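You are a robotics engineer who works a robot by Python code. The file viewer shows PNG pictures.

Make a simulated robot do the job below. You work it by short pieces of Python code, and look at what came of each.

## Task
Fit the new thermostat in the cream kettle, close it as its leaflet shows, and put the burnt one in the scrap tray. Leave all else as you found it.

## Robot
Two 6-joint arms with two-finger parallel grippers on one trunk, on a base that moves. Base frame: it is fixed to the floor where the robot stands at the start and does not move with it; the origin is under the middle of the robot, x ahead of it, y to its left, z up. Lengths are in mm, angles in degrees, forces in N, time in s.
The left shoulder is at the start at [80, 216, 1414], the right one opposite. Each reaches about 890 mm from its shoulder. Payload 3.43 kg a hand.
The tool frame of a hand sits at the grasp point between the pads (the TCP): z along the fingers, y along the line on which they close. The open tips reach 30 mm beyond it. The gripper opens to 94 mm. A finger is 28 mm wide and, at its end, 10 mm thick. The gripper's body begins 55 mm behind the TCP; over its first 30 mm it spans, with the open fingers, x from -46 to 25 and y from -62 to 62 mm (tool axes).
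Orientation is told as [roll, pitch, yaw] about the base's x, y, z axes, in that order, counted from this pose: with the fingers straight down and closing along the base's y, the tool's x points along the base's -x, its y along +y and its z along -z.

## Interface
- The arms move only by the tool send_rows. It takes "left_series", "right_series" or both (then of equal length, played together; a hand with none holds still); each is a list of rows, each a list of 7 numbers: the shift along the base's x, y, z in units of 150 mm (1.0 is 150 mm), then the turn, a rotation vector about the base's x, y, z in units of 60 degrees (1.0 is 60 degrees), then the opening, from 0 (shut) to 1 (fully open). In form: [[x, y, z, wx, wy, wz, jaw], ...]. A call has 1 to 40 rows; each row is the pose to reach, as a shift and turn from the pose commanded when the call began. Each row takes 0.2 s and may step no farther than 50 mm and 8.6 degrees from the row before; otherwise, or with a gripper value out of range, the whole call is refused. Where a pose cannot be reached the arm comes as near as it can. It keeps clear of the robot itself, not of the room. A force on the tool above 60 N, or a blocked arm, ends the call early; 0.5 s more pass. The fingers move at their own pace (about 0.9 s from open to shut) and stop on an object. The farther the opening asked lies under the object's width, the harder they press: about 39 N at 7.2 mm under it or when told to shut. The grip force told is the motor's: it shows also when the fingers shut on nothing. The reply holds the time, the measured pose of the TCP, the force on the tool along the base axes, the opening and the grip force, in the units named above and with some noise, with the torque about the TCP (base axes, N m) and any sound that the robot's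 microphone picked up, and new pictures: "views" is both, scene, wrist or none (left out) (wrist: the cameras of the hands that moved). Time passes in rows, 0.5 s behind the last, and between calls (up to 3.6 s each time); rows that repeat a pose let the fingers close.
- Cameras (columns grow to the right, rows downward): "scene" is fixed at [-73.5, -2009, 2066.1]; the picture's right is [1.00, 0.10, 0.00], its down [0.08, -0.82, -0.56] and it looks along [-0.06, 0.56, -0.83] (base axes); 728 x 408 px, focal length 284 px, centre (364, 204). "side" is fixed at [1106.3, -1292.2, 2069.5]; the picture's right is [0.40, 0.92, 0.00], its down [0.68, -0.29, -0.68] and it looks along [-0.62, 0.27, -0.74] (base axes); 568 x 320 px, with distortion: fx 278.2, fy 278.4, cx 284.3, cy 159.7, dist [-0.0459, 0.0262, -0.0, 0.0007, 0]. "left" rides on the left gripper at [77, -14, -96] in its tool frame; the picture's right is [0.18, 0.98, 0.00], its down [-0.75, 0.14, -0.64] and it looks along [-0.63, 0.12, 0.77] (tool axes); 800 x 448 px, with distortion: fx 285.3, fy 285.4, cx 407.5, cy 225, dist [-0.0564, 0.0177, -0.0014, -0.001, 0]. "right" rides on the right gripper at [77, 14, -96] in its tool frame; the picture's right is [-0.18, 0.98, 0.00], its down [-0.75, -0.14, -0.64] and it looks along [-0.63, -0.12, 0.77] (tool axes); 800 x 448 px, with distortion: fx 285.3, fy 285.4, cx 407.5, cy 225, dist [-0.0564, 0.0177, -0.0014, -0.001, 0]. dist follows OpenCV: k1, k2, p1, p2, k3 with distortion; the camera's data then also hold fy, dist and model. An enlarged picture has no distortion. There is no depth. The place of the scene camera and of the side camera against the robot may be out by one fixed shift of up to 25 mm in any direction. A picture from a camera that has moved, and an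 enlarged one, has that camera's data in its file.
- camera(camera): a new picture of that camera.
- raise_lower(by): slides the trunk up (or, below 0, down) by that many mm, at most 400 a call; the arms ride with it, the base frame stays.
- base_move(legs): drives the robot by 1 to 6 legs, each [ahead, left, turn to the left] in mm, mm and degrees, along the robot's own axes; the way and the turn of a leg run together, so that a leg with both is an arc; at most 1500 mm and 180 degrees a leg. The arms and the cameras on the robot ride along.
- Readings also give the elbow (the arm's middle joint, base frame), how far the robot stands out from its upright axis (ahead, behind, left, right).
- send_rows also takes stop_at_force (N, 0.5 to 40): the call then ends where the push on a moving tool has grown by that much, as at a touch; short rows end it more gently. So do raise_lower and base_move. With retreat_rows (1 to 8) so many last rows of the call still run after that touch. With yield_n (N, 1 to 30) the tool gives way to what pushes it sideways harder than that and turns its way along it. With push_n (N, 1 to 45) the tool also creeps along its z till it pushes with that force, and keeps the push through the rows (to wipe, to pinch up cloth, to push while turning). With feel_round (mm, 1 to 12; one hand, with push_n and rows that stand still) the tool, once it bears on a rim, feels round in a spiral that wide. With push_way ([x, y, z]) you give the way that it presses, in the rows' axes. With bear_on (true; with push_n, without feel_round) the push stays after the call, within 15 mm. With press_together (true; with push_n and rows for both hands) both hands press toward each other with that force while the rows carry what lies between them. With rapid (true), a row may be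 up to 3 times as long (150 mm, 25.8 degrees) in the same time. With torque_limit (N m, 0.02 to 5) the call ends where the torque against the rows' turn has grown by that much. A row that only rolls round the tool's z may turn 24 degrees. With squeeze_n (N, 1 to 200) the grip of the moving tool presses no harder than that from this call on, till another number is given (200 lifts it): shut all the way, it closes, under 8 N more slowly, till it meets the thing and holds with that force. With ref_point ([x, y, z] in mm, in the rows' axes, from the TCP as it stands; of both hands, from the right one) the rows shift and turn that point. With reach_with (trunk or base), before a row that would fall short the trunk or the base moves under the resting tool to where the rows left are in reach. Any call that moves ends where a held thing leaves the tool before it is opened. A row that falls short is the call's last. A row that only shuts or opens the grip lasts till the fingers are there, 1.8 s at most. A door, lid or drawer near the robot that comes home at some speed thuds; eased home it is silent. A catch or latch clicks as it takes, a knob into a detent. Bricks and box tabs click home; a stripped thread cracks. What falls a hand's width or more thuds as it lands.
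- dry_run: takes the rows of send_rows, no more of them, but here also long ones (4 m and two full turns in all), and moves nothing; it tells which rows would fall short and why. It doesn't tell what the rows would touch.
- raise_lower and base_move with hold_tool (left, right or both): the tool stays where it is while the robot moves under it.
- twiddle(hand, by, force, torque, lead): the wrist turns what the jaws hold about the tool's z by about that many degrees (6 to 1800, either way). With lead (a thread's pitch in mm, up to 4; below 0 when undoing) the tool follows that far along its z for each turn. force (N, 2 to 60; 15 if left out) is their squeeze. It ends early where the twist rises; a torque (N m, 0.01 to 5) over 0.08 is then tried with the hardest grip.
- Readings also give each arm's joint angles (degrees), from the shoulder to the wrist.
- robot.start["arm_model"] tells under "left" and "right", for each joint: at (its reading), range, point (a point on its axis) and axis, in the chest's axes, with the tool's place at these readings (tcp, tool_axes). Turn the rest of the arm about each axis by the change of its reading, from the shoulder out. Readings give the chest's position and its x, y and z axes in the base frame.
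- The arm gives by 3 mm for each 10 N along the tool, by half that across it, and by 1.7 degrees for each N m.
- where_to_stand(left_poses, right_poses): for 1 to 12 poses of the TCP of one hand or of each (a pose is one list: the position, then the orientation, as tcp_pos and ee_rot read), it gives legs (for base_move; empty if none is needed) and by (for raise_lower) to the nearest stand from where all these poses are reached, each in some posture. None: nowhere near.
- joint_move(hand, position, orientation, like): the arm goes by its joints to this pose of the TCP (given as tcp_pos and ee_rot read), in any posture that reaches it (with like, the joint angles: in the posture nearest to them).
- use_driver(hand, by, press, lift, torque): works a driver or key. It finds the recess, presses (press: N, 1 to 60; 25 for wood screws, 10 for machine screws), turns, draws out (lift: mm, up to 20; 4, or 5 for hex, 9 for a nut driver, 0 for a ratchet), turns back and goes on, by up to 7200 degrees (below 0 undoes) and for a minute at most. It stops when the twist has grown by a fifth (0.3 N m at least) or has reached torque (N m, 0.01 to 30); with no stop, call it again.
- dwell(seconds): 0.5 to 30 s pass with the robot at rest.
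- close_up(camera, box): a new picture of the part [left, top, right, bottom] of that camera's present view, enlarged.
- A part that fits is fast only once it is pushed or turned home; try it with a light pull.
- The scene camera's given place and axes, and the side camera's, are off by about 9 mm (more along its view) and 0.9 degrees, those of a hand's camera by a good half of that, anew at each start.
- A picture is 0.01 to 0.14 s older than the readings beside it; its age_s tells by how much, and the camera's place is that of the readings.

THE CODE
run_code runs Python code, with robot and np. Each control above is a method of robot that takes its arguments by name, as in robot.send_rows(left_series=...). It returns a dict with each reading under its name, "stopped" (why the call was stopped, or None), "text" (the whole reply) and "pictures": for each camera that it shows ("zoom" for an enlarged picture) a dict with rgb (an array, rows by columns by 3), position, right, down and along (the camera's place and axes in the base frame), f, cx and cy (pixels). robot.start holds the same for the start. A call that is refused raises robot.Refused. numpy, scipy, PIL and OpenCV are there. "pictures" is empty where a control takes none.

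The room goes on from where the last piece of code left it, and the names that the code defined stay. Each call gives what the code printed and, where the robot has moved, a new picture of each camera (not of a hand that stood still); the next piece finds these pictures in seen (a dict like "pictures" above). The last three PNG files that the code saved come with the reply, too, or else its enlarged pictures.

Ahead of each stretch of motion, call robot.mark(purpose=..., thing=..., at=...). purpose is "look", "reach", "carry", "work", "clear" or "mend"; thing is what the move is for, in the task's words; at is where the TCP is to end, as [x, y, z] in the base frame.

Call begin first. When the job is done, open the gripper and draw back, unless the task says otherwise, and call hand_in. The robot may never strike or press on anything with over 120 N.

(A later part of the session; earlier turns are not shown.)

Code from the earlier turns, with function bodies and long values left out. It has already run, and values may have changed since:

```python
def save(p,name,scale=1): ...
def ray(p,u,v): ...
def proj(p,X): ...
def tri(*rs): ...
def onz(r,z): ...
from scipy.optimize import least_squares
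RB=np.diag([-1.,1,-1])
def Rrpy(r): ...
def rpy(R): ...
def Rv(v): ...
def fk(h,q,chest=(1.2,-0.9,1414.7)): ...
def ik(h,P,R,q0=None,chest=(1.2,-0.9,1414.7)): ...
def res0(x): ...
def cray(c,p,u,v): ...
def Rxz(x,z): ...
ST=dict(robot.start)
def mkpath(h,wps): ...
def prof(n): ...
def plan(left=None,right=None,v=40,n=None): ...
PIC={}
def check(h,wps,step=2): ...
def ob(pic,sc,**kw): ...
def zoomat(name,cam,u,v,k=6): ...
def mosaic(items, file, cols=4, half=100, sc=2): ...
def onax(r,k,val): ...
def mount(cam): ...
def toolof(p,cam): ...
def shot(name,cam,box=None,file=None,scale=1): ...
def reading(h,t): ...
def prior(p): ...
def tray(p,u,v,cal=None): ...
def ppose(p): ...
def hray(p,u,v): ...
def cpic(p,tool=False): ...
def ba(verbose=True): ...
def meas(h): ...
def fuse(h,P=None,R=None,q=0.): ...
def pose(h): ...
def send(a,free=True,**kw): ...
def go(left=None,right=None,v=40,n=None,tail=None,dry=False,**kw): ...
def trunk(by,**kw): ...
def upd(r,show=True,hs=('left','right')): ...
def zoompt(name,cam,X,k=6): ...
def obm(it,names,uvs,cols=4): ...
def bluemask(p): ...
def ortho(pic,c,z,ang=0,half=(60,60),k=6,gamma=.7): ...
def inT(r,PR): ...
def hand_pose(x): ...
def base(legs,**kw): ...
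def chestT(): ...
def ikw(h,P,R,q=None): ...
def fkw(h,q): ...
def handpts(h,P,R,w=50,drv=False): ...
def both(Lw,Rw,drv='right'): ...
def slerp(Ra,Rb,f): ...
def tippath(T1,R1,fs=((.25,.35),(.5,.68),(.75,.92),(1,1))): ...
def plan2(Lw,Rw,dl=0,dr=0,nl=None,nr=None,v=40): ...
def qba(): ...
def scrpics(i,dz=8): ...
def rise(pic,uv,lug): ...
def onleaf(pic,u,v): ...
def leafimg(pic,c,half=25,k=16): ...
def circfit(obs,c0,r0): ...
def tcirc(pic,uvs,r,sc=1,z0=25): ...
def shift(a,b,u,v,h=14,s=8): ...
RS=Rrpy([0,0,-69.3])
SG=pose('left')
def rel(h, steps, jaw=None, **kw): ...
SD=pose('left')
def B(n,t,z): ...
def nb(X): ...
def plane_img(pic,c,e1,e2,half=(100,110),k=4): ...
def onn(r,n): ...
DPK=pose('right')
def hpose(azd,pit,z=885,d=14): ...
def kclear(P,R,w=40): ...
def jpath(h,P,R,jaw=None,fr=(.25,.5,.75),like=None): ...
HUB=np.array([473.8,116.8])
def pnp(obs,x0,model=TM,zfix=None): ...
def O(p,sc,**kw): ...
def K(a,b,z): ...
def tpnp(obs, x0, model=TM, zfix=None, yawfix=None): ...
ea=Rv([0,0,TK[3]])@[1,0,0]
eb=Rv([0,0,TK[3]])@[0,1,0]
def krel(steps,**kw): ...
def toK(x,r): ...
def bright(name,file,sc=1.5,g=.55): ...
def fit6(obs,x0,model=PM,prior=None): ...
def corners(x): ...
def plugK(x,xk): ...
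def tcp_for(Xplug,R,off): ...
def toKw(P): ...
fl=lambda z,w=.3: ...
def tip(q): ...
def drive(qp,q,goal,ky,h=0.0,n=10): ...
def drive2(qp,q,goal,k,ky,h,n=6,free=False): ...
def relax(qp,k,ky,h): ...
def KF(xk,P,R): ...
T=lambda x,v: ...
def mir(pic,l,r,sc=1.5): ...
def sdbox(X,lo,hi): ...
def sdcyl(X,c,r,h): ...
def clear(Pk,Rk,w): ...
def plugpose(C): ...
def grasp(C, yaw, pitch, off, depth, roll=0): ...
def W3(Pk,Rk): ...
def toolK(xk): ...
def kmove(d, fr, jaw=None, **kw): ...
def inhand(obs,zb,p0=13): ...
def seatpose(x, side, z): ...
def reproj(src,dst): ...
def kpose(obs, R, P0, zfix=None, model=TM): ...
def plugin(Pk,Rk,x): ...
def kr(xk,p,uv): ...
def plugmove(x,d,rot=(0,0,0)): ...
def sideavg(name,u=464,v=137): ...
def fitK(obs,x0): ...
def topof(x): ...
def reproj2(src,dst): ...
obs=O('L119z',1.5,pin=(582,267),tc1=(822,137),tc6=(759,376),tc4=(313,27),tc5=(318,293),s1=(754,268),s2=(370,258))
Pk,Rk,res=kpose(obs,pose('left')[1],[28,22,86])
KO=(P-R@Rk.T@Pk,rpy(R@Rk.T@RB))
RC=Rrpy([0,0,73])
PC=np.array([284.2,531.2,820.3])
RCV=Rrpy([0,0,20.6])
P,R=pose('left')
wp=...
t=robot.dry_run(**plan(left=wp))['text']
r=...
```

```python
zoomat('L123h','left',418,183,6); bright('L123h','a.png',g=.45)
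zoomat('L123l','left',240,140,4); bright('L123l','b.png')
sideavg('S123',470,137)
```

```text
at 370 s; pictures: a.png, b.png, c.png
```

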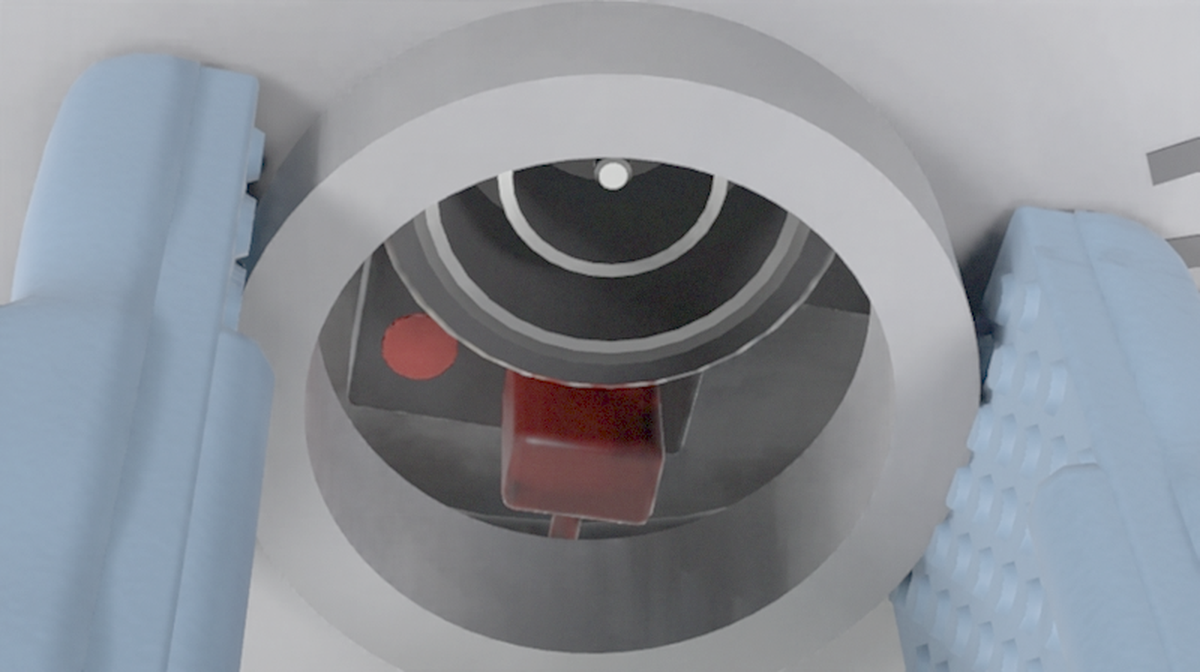

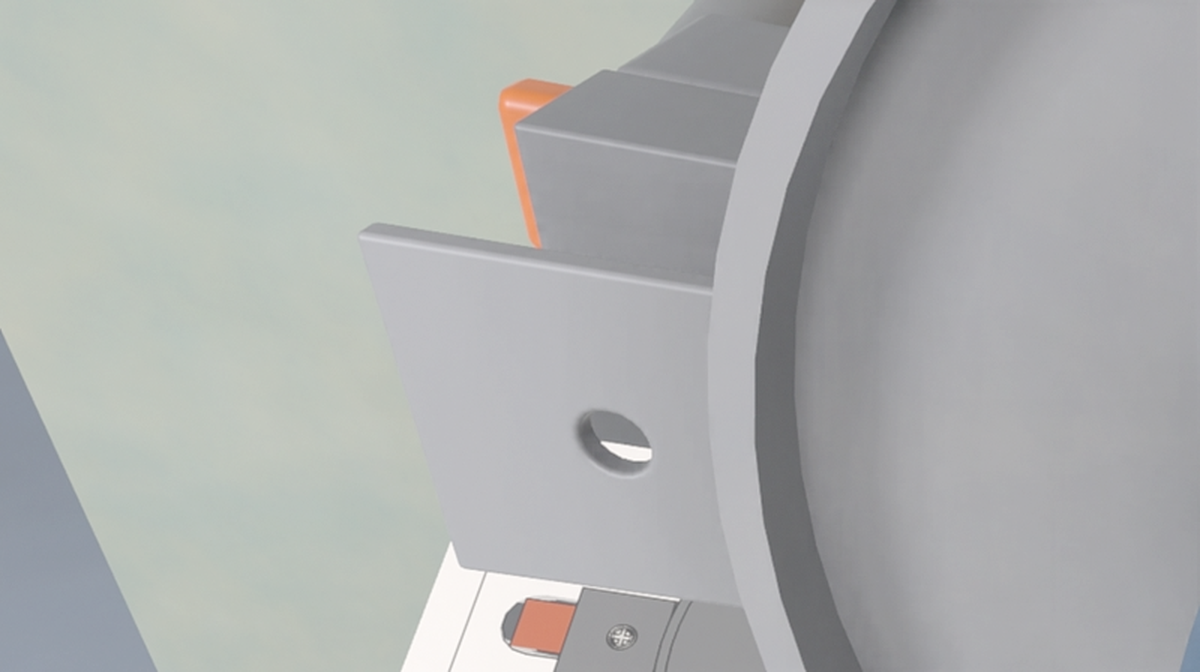

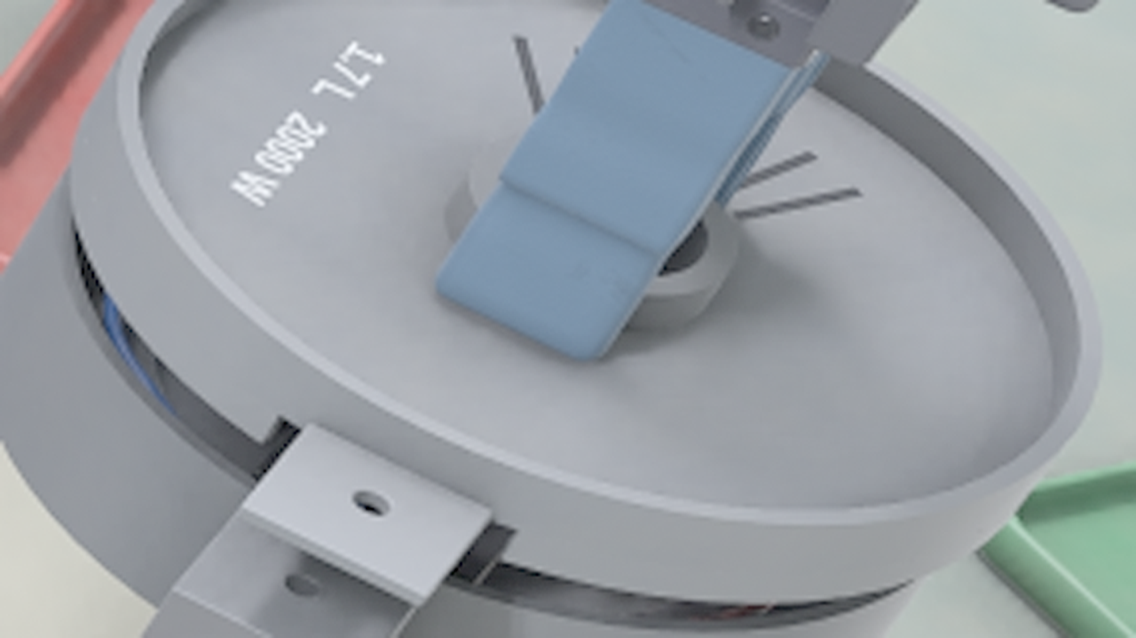

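```python
def tz(p,uv,z_): return onax(tray(p,(uv[0]+.5)/1.5-.5,(uv[1]+.5)/1.5-.5),2,z_)
print(tcirc('L123h',[(620,73),(980,380),(400,128),(840,145),(255,270),(940,530),(850,630),(330,625)],22,1.5,20))
def circ(p,uvs,z_):
    Q=np.array([tz(p,uv,z_)[:2] for uv in uvs]); s=least_squares(lambda x:np.linalg.norm(Q-x[:2],axis=1)-x[2],[0,0,18]); return s.x
inner=[(615,156),(305,405),(893,400),(590,653),(385,243),(835,250),(380,570),(810,565)]
for z_ in (19,20.5): print('hub now',circ('L123h',inner,z_),'hub ref',circ('L32c',[(595,345),(511,413),(675,413),(588,484)],z_))
for dz in (0,1):
    print('ref seated: pin',tz('L32c',(592,396),30.3+dz),'lug corner',tz('L32c',(29,245),31.5+dz),'hole',tz('L32c',(139,334),31.5+dz))
    print('now: pin',tz('L123h',(613,176),49+dz),'block corner',tz('L123l',(514,126),52+dz),'lug corner',tz('L123l',(358,236),31.5+dz),'hole',tz('L123l',(613,443),31.5+dz))
    print('ref up: pin',tz('L33c',(586,355),49.5+dz),'block corner',tz('L33c',(91,208),52.5+dz))
```

```text
(array([-0.07,  0.05, 21.17]), np.float64(0.15857858225155042))
hub now [ 1.58 -0.44 16.69] hub ref [ 2.42 -0.34 16.72]
hub now [ 0.62 -0.18 16.9 ] hub ref [ 1.47 -0.08 16.92]
ref seated: pin [ 1.21  0.14 30.3 ] lug corner [  13.5  -110.97   31.5 ] hole [ -1.94 -94.19  31.5 ]
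now: pin [ 1.53  1.57 49.  ] block corner [  17.13 -107.43   52.  ] lug corner [  13.94 -110.51   31.5 ] hole [ -1.64 -93.58  31.5 ]
ref up: pin [ 0.71 -0.54 49.5 ] block corner [  13.9 -109.9   52.5]
ref seated: pin [ 0.62  0.3  31.3 ] lug corner [  13.01 -111.64   32.5 ] hole [ -2.54 -94.73  32.5 ]
now: pin [ 1.01  1.72 50.  ] block corner [  16.72 -107.99   53.  ] lug corner [  13.46 -111.17   32.5 ] hole [ -2.24 -94.12  32.5 ]
ref up: pin [ 0.19 -0.41 50.5 ] block corner [  13.47 -110.47   53.5 ]
at 370 s; pictures: none, as the robot has not moved
```

```python
P,R=pose('left'); Rn=Rrpy([0,0,19.9]); Pc=P-1.0*ea+1.3*eb
r=go(left=[(Pc+[0,0,-4],Rn,0),(Pc+[0,0,-9],Rn,0),(Pc+[0,0,-18.6],Rn,0)],n=13,stop_at_force=3)
shot('L124c','left',[200,30,640,290]); bright('L124c','a.png')
zoomat('L124l','left',240,140,4); bright('L124l','b.png')
sideavg('S124',470,137)
```

```text
t 372.9 stopped None chest [-64.5, -170.2, 1492.7]
  left [471.8, 118.2, 1017.3] [0.0, -0.1, 20.0] F [1.1, -0.5, -0.4] T [0.03, -0.04, 0.01] w 43.1 g 39.1 q [9.1, 18.1, 0.0, 89.9, -0.1, -107.9, 11.0]
  est left [ 472.08  117.88 1016.41] [-0.   -0.05 19.93] meas [ 471.99  118.08 1017.26]
at 373 s; pictures: scene, left, side, a.png, b.png, c.png
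```

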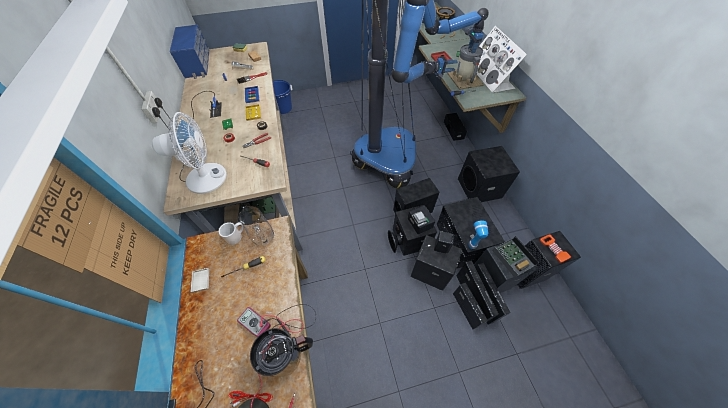

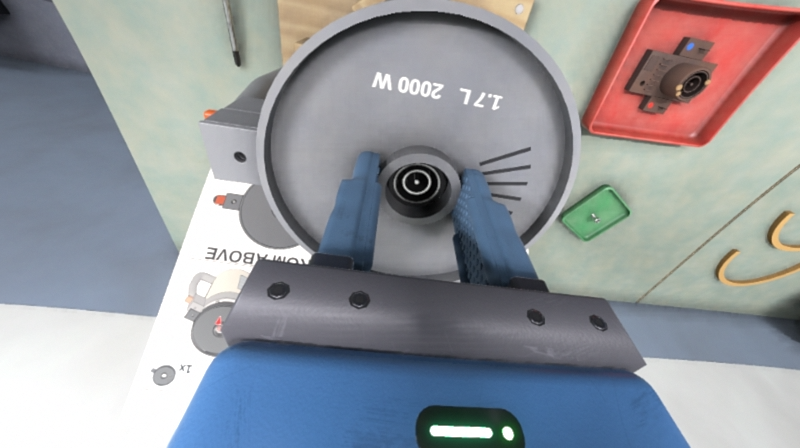

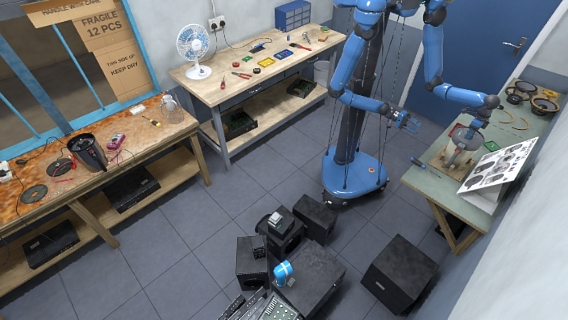

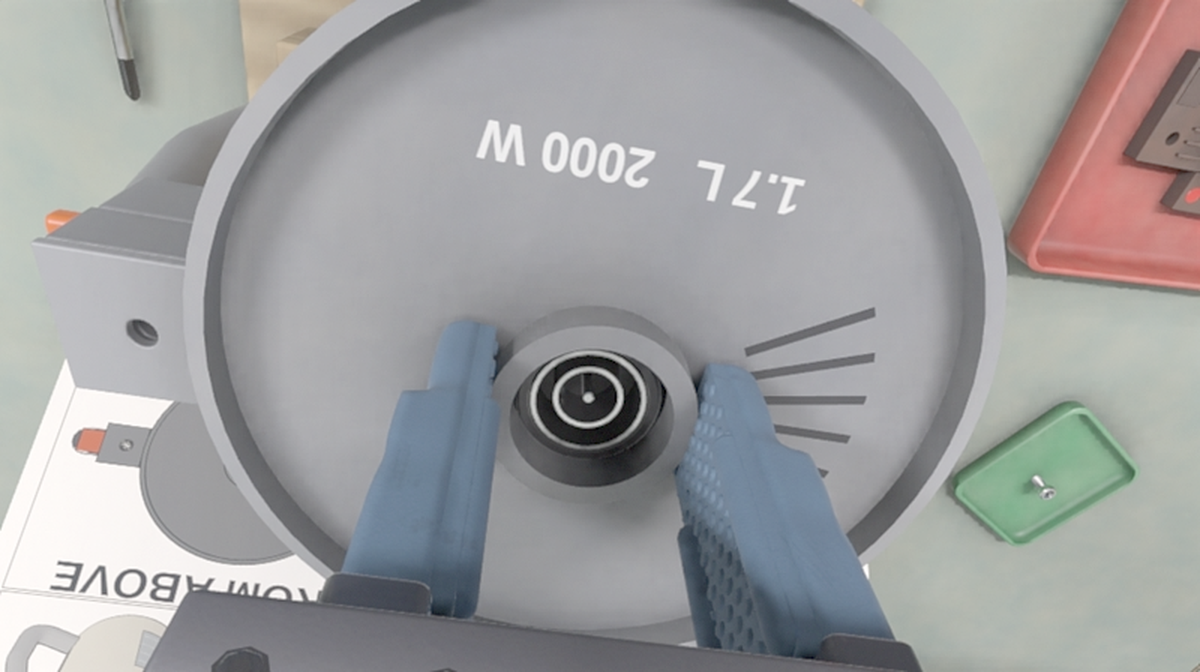

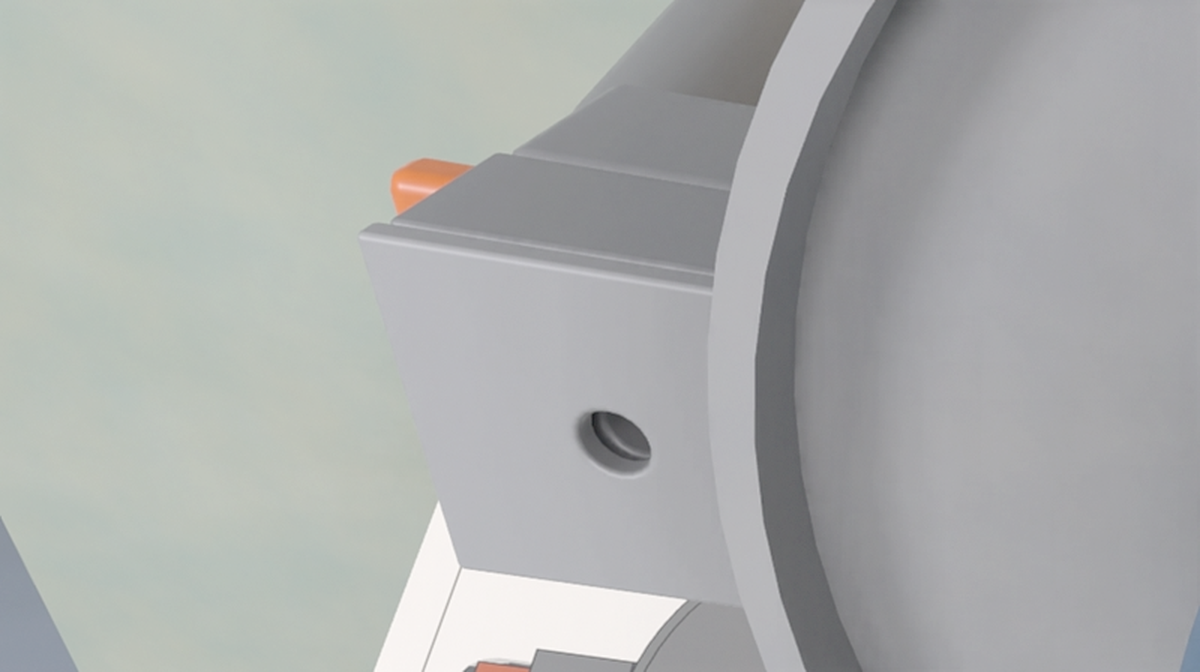

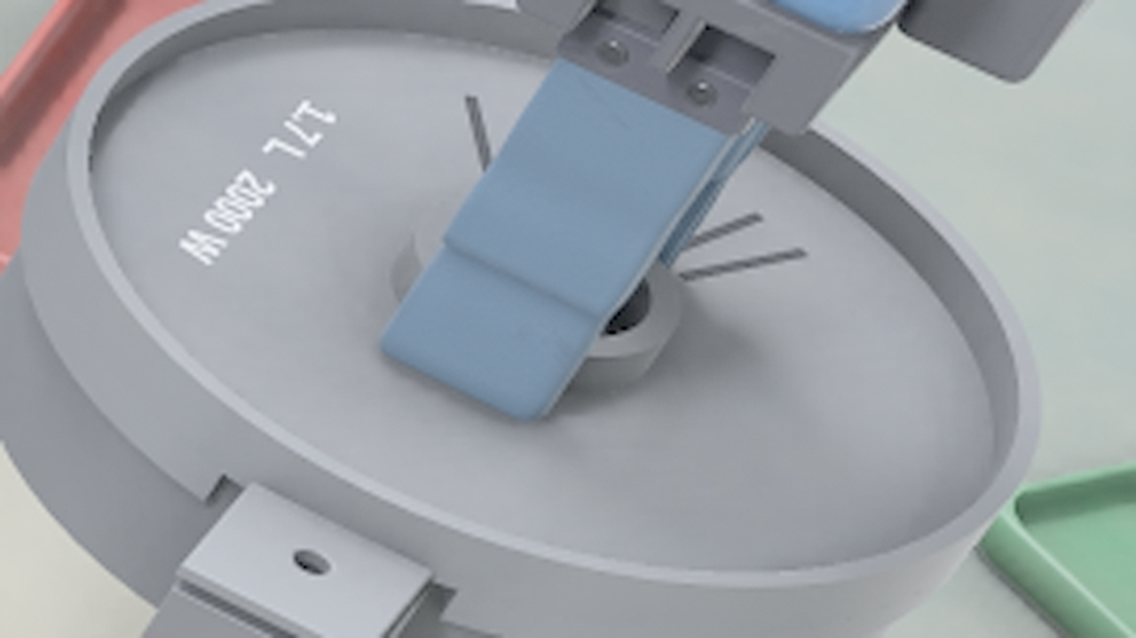

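```python
for g in (1,1.5,2): print(g,'pin',tz('L124c',(587,397),30.3+g),'block',tz('L124l',(390,222),33.4+g),'lug top',tz('L124l',(358,236),31.5),'lug bottom',tz('L124l',(375,222),33.4))
PIC['_x']=dict(PIC['L124l']); bright(reproj('L32c','L124l'),'a.png')
```

```text
1 pin [ 0.18 -0.73 31.3 ] block [  14.25 -109.49   34.4 ] lug top [  13.94 -110.51   31.5 ] lug bottom [  14.5  -110.06   33.4 ]
1.5 pin [-0.12 -0.65 31.8 ] block [  14.01 -109.82   34.9 ] lug top [  13.94 -110.51   31.5 ] lug bottom [  14.5  -110.06   33.4 ]
2 pin [-0.41 -0.57 32.3 ] block [  13.78 -110.14   35.4 ] lug top [  13.94 -110.51   31.5 ] lug bottom [  14.5  -110.06   33.4 ]
at 373 s; pictures: a.png
```

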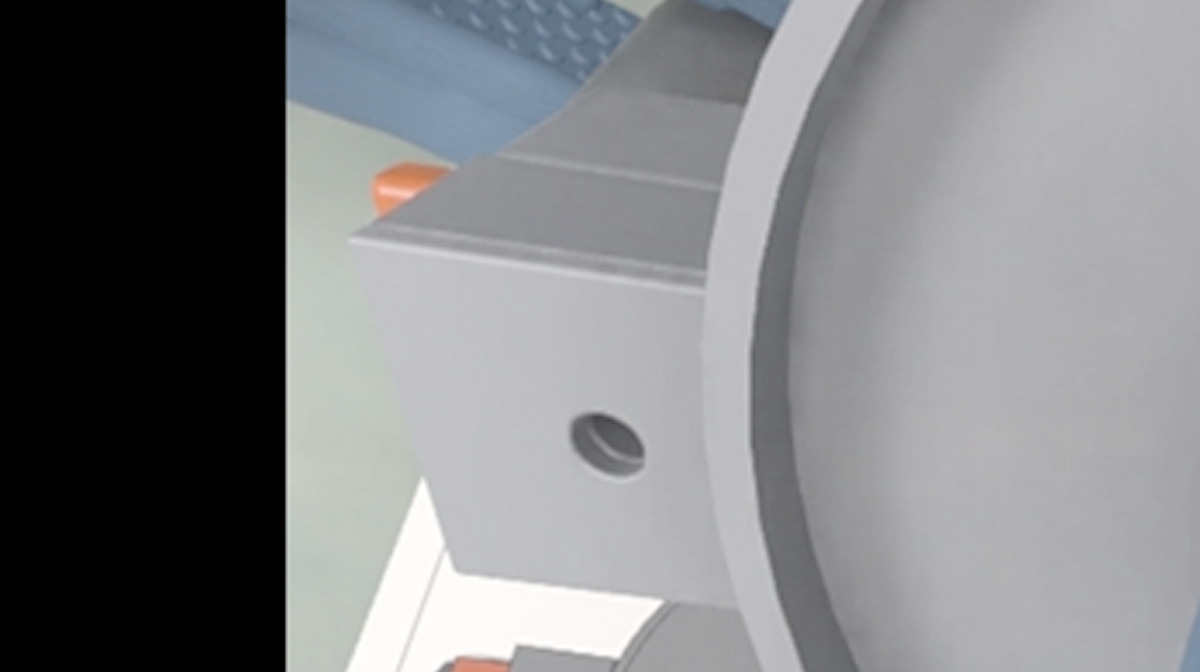

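```python
robot.mark(purpose='work',thing='kettle cover',at=[472.6,117.8,1015.2])
r=krel([(.5,-.35,-z) for z in (.8,1.6,2.5,3.5,4.5,5.5,6.5,7.5,8.3,8.3,8.3)],free=False)
shot('L125c','left',[200,30,640,290]); bright('L125c','a.png')
zoomat('L125l','left',240,140,4); bright('L125l','b.png')
sideavg('S125',470,137)
```

```text
t 375.1 stopped None chest [-66.0, -170.1, 1493.9]
  left [472.9, 118.8, 1015.3] [0.1, -0.3, 20.0] F [1.0, 1.3, 13.6] T [-0.11, 0.05, 0.01] w 43.1 g 39.0 q [9.2, 18.3, 0.0, 89.1, 0.0, -107.2, 11.0]
  * left_mean force: [0.86, 1.33, 11.46]
  * right_mean force: [-0.05, 0.03, -0.14]
  * heard: snap
  est left [ 472.68  117.74 1008.11] [-0.   -0.05 19.93] meas [ 473.33  118.58 1015.32]
at 375 s; pictures: scene, side, a.png, b.png, c.png
```

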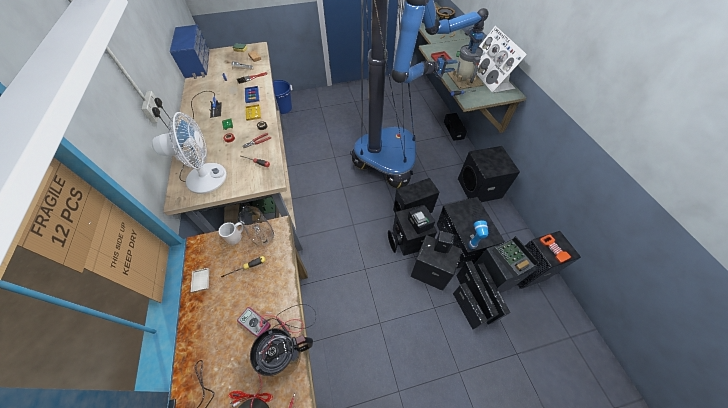

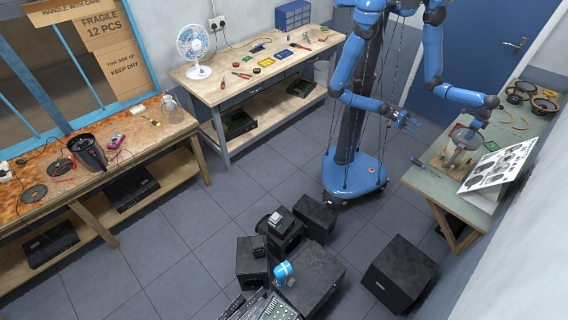

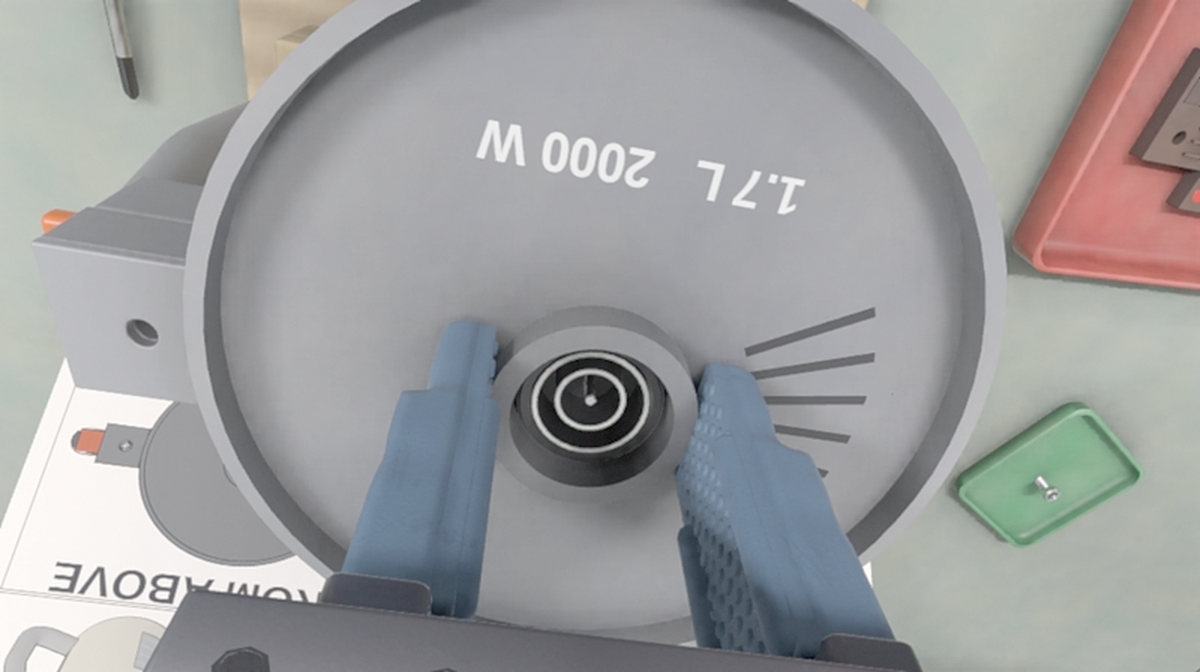

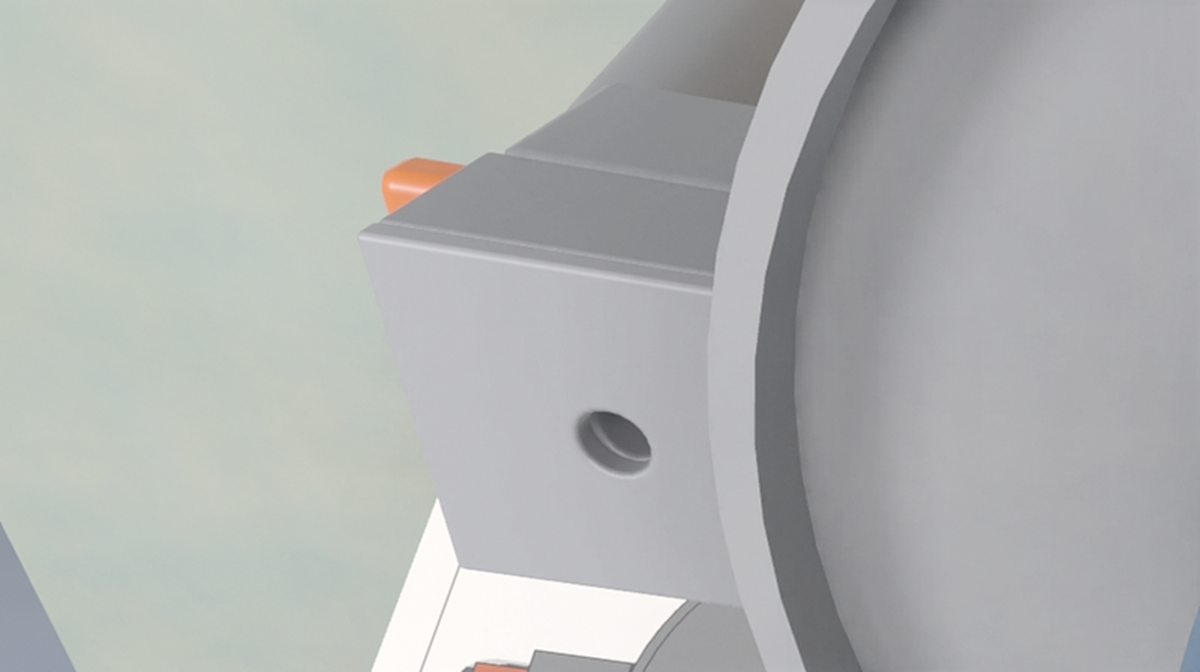

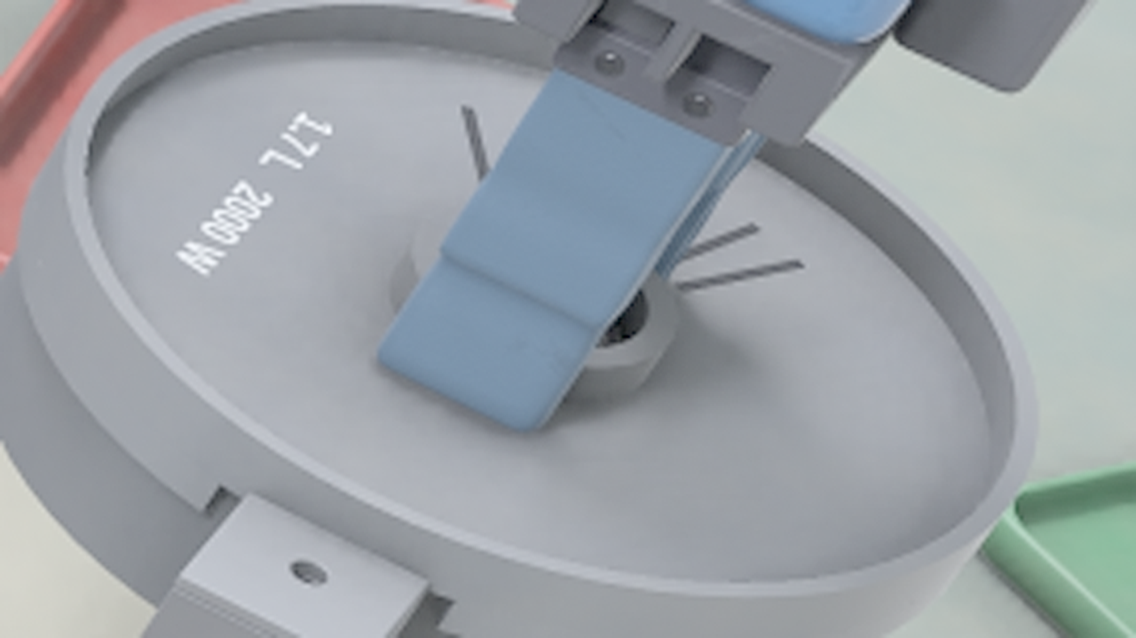

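```python
r=krel([(0,0,2),(0,0,4.5),(0,0,6.5),(0,0,7.6),(0,0,7.6),(0,0,7.6),(0,0,7.6)],free=False)
zoomat('L126l','left',240,140,4); bright('L126l','b.png'); print(shift('L125l','L126l',275,125))
print(SD,SG,rpy(RS))
```

```text
t 376.6 stopped None chest [-64.2, -170.2, 1493.1]
  left [472.5, 118.8, 1015.4] [0.1, -0.2, 20.0] F [0.7, -1.2, -4.1] T [-0.02, -0.16, 0.04] w 43.1 g 39.0 q [9.1, 18.0, 0.0, 89.8, 0.0, -107.6, 11.1]
  * left_mean force: [0.82, -0.5, -3.75]
  * right_mean force: [0.04, -0.27, -0.58]
  est left [ 472.68  117.74 1015.71] [-0.   -0.05 19.93] meas [ 472.92  118.57 1015.37]
(np.float64(0.0), np.float64(0.2), 1.0)
(array([488.35, 446.1 , 823.54]), array([[-0.35,  0.94, -0.  ],
       [ 0.94,  0.35,  0.  ],
       [ 0.  , -0.  , -1.  ]])) (array([ 509.51,   24.83, 1018.9 ]), array([[-0.35,  0.94, -0.  ],
       [ 0.94,  0.35,  0.  ],
       [ 0.  , -0.  , -1.  ]])) [  0.    0.  -69.3]
at 377 s; pictures: scene, side, b.png
```

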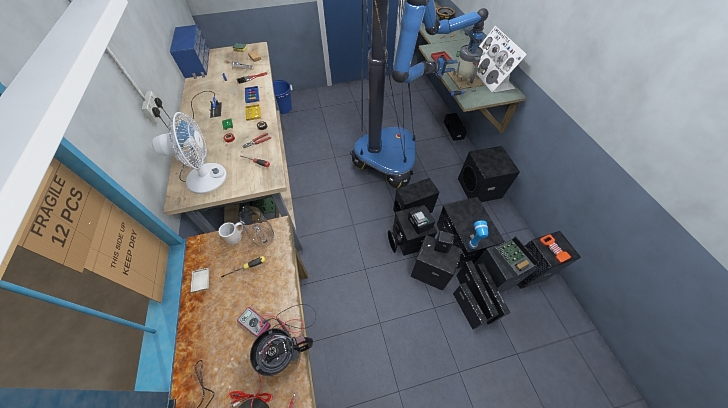

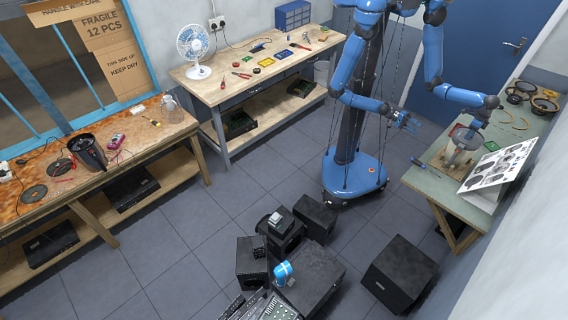

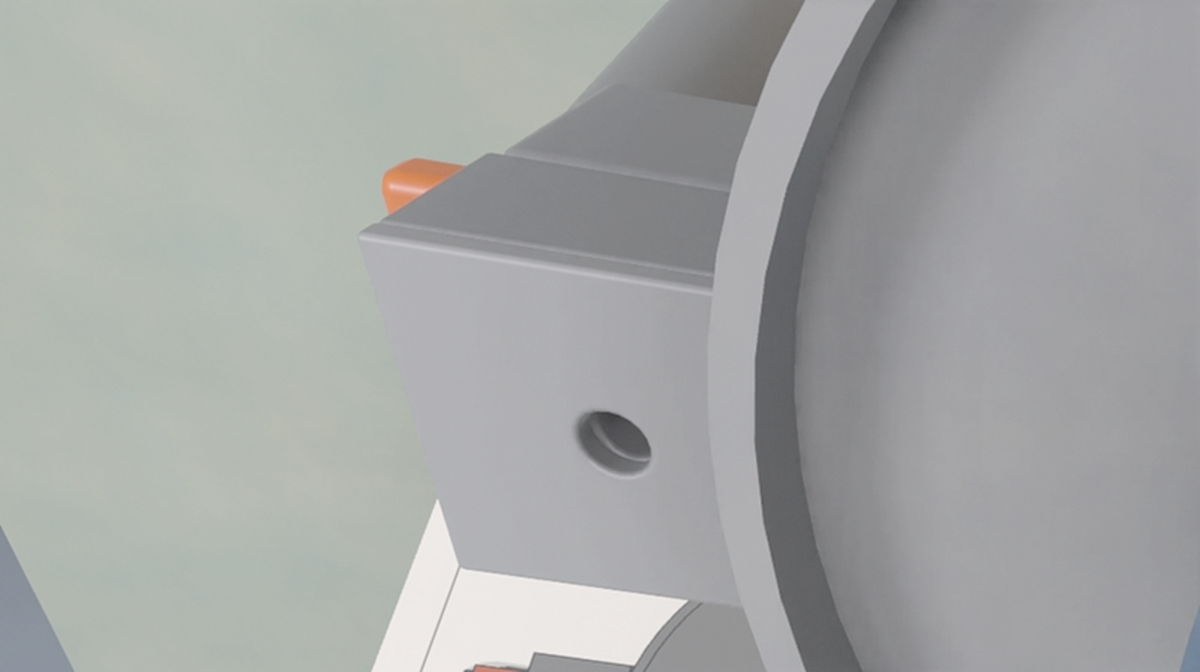

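```python
P,R=pose('left'); HOLE=np.array([472.8,118.4,1015.3])+Rrpy([.1,-.2,20])@tz('L126l',(613,443),31.5); print('hole',HOLE)
robot.mark(purpose='clear',thing='kettle cover',at=(P+[0,0,28]).tolist())
r=krel([(0,0,-.8,0),(0,0,-.8,.56)],free=False); fuse('left',*pose('left'),1); P,R=pose('left')
PS=np.array([487.8,446.0,823.4]); RS=Rrpy([0,0,-69.4])
wp=[(P+[0,0,14],R,.56),(P+[3,14,30],Rrpy([0,0,16]),.52),((490,250,1056),Rrpy([0,0,-20]),.3),((490,370,1062),Rrpy([0,0,-52]),.2),(PS+[0,0,240],RS,.2)]
t=robot.dry_run(**plan(left=wp))['text']; print(t)
if t.startswith('every') and 'heard' not in r['text']:
    robot.mark(purpose='reach',thing='cover screw',at=PS.tolist())
    r=go(left=wp); r=trunk(1275.3-ST['chest position'][2])
    zoomat('L127s','left',420,165,5); bright('L127s','a.png')
    shot('R127e','right',[330,40,620,260]); bright('R127e','b.png'); bright('R30e','c.png')
print([(k,p['t']) for k,p in PIC.items() if p.get('cam') in('left','right') and 165<p['t']<200])
```

```text
hole [506.44  31.11 983.64]
t 377.5 stopped None chest [-66.3, -169.0, 1492.2]
  left [472.3, 117.9, 1016.4] [0.0, -0.2, 20.0] F [-0.1, -0.1, -0.3] T [-0.01, 0.0, 0.02] w 53.0 g 0.1 q [9.2, 18.0, 0.0, 89.9, 0.0, -107.7, 11.0]
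  est left [ 472.68  117.74 1014.91] [-0.   -0.05 19.93] meas [ 471.64  117.66 1016.21]
every row is in reach
t 381.3 stopped None chest [-65.8, -168.8, 1492.2]
  left [489.3, 448.8, 1063.9] [0.1, 0.2, -69.3] F [0.1, 0.1, -0.1] T [-0.02, 0.01, 0.01] w 20.3 g 0.0 q [40.5, 50.0, 0.0, 43.3, -0.1, -93.1, -109.7]
  est left [ 489.26  447.78 1063.77] [  0.08   0.17 -69.32] meas [ 489.36  447.9  1063.8 ]
t 384.4 stopped None chest [-65.3, -169.4, 1276.7]
  left [489.1, 448.4, 847.9] [0.1, 0.2, -69.3] F [-1.3, 0.8, -0.6] T [0.02, 0.02, 0.03] w 20.3 g 0.1 q [40.5, 50.1, 0.0, 43.1, -0.1, -93.0, -109.7]
  right [306.9, -141.1, 800.6] [-86.1, -0.5, 110.4] F [0.7, -0.2, 0.0] T [-0.01, -0.01, -0.01] w 44.1 g 0.1 q [-60.1, -21.7, 0.0, 98.0, -100.1, -40.3, 17.1]
[('L19c', 167.1), ('R19k', 167.1), ('L19s', 167.1), ('R19s', 167.1), ('R20k', 168.9), ('L21s', 174.0), ('R21s', 174.0), ('L22s', 176.5), ('L23s', 178.0), ('R23s', 178.0), ('L24', 184.3), ('L24g', 184.3), ('L24s', 184.3), ('R24g', 184.3), ('L25s', 186.2), ('L26s', 187.7), ('L27s', 188.9), ('R27', 188.9), ('R27t', 188.9), ('R27e', 188.9), ('R28e', 192.5), ('R29e', 194.6), ('R29t', 194.6), ('R30e', 195.5)]
at 384 s; pictures: scene, right, left, side, a.png, b.png, c.png
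```

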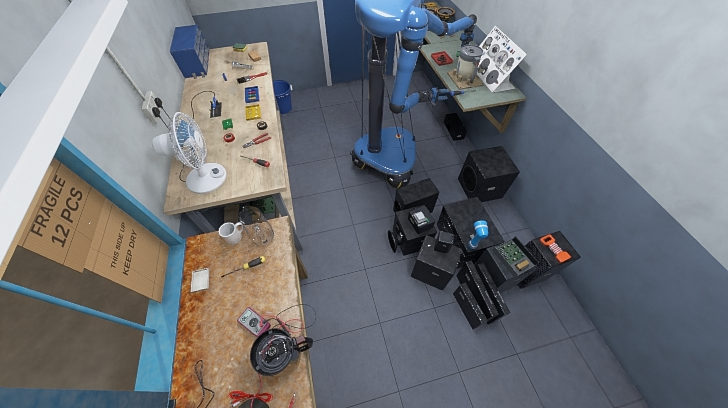

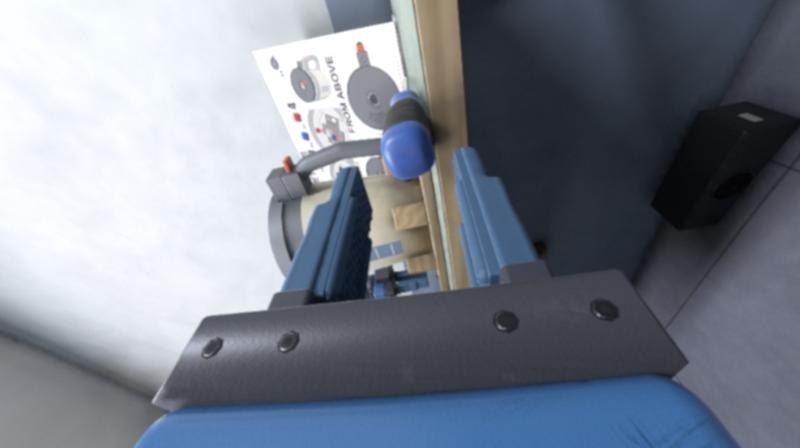

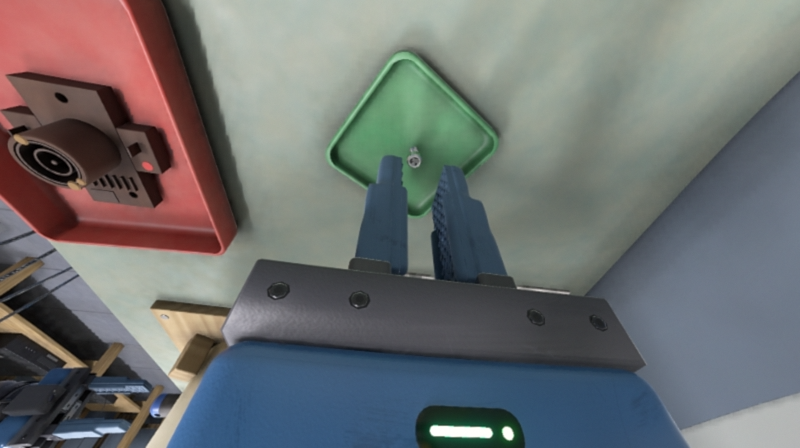

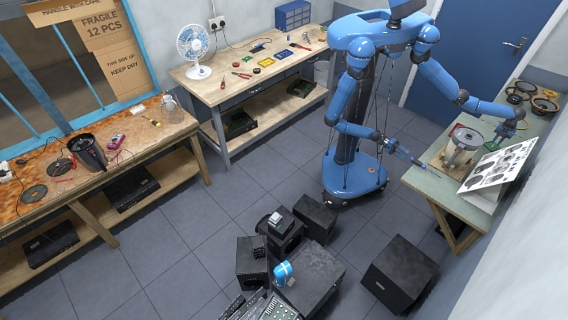

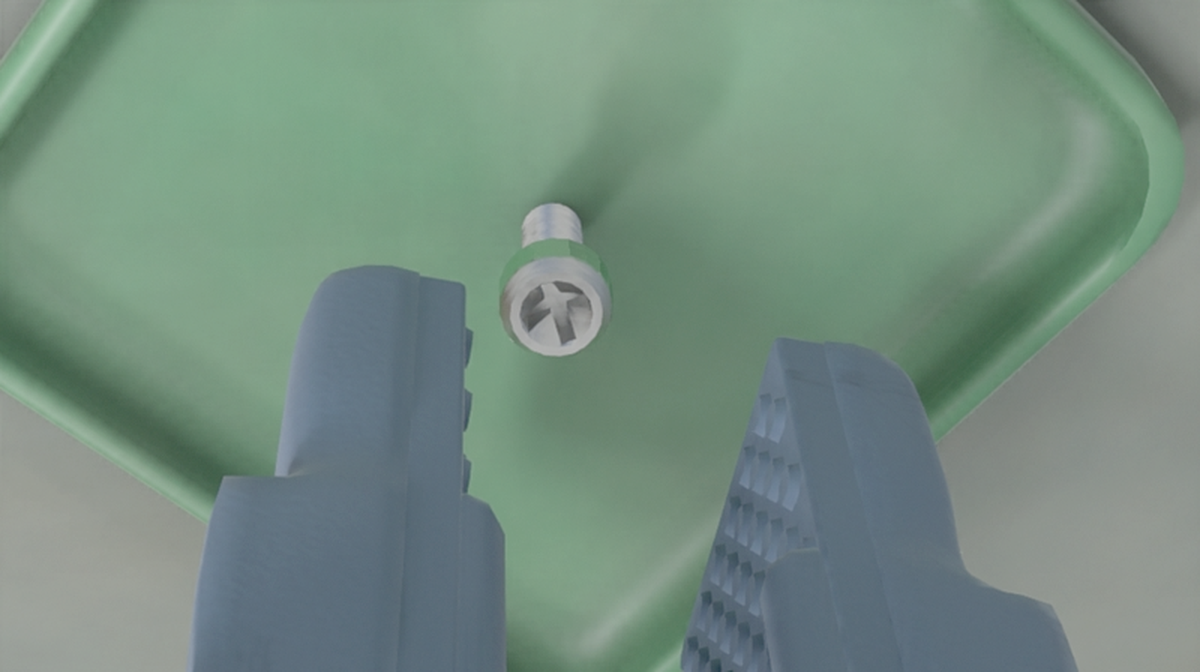

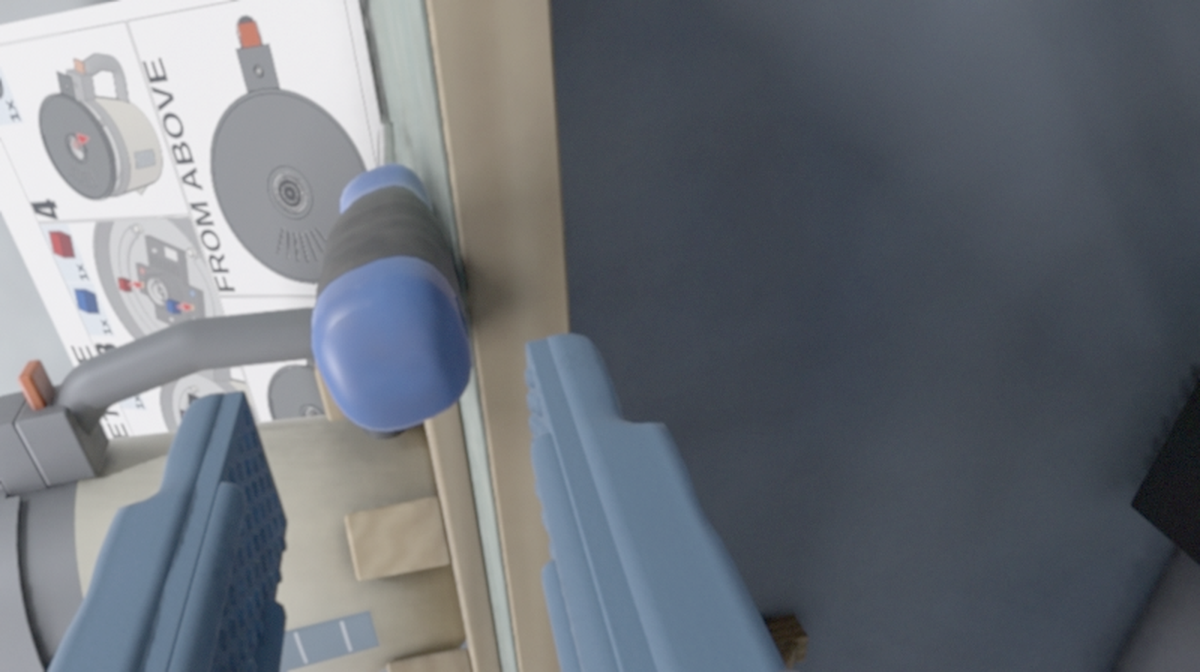

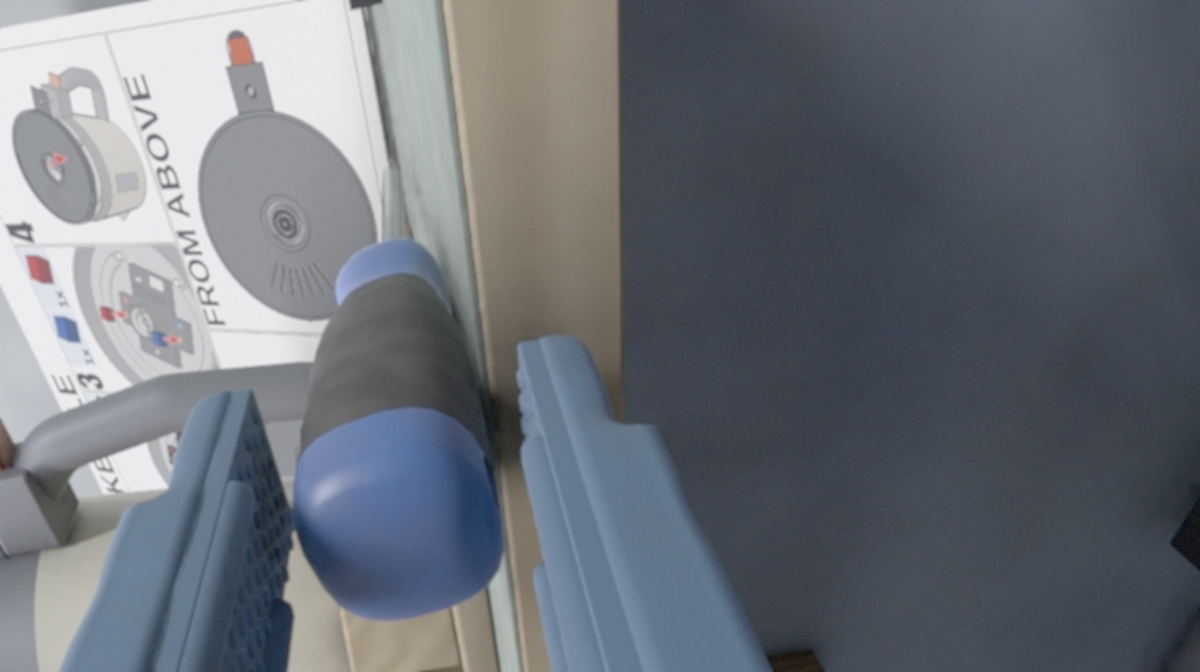

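```python
P,R=pose('left'); top=tz('L127s',(556,314),P[2]-799.4); print(top,tz('L127s',(552,229),P[2]-784.4))
RS=Rrpy([0,0,-69.4]); PS=P+R@top-RS@np.array([5.5,0,24]); print(PS,DPK[0],rpy(DPK[1]))
PD=np.array([359.6,-123.7,797.5]); RD=Rrpy([-86.5,0,110.6])
Lw=[(PS+[0,0,13],RS,.2),(PS,RS,.2)]; Rw=[(PD-38*RD[:,2],RD,.48),(PD-1*RD[:,2],RD,.48)]
robot.mark(purpose='reach',thing='cover screw and screwdriver',at=PS.tolist())
r=go(left=Lw,right=Rw,n=9,stop_at_force=4)
zoomat('L128s','left',420,165,5); bright('L128s','a.png')
shot('R128e','right',[330,40,620,260]); bright('R128e','b.png'); bright('L26s','c.png')
```

```text
[ 3.62 -2.06 47.86] [ 3.71 -2.06 62.86]
[487.65 445.89 823.41] [ 360.08 -123.9   797.29] [-86.48  -0.09 110.65]
t 387.3 stopped None chest [-65.0, -169.2, 1276.7]
  left [487.0, 445.1, 823.4] [0.1, 0.2, -69.3] F [-0.6, 0.3, 0.0] T [0.0, 0.04, -0.04] w 20.3 g 0.1 q [40.3, 49.7, 0.0, 39.4, -0.1, -88.9, -109.5]
  right [357.4, -123.3, 797.6] [-86.4, -0.1, 110.7] F [-0.3, -0.3, 0.3] T [-0.03, -0.02, 0.0] w 44.1 g 0.0 q [-51.5, -15.0, 0.0, 92.3, -104.2, -31.7, 18.8]
  est left [487.13 445.21 823.42] [  0.03   0.1  -69.37] meas [486.66 444.58 823.42]
  est right [ 358.39 -123.69  797.86] [-86.43  -0.04 110.64] meas [ 358.17 -123.41  798.09]
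at 387 s; pictures: scene, right, left, side, a.png, b.png, c.png
```

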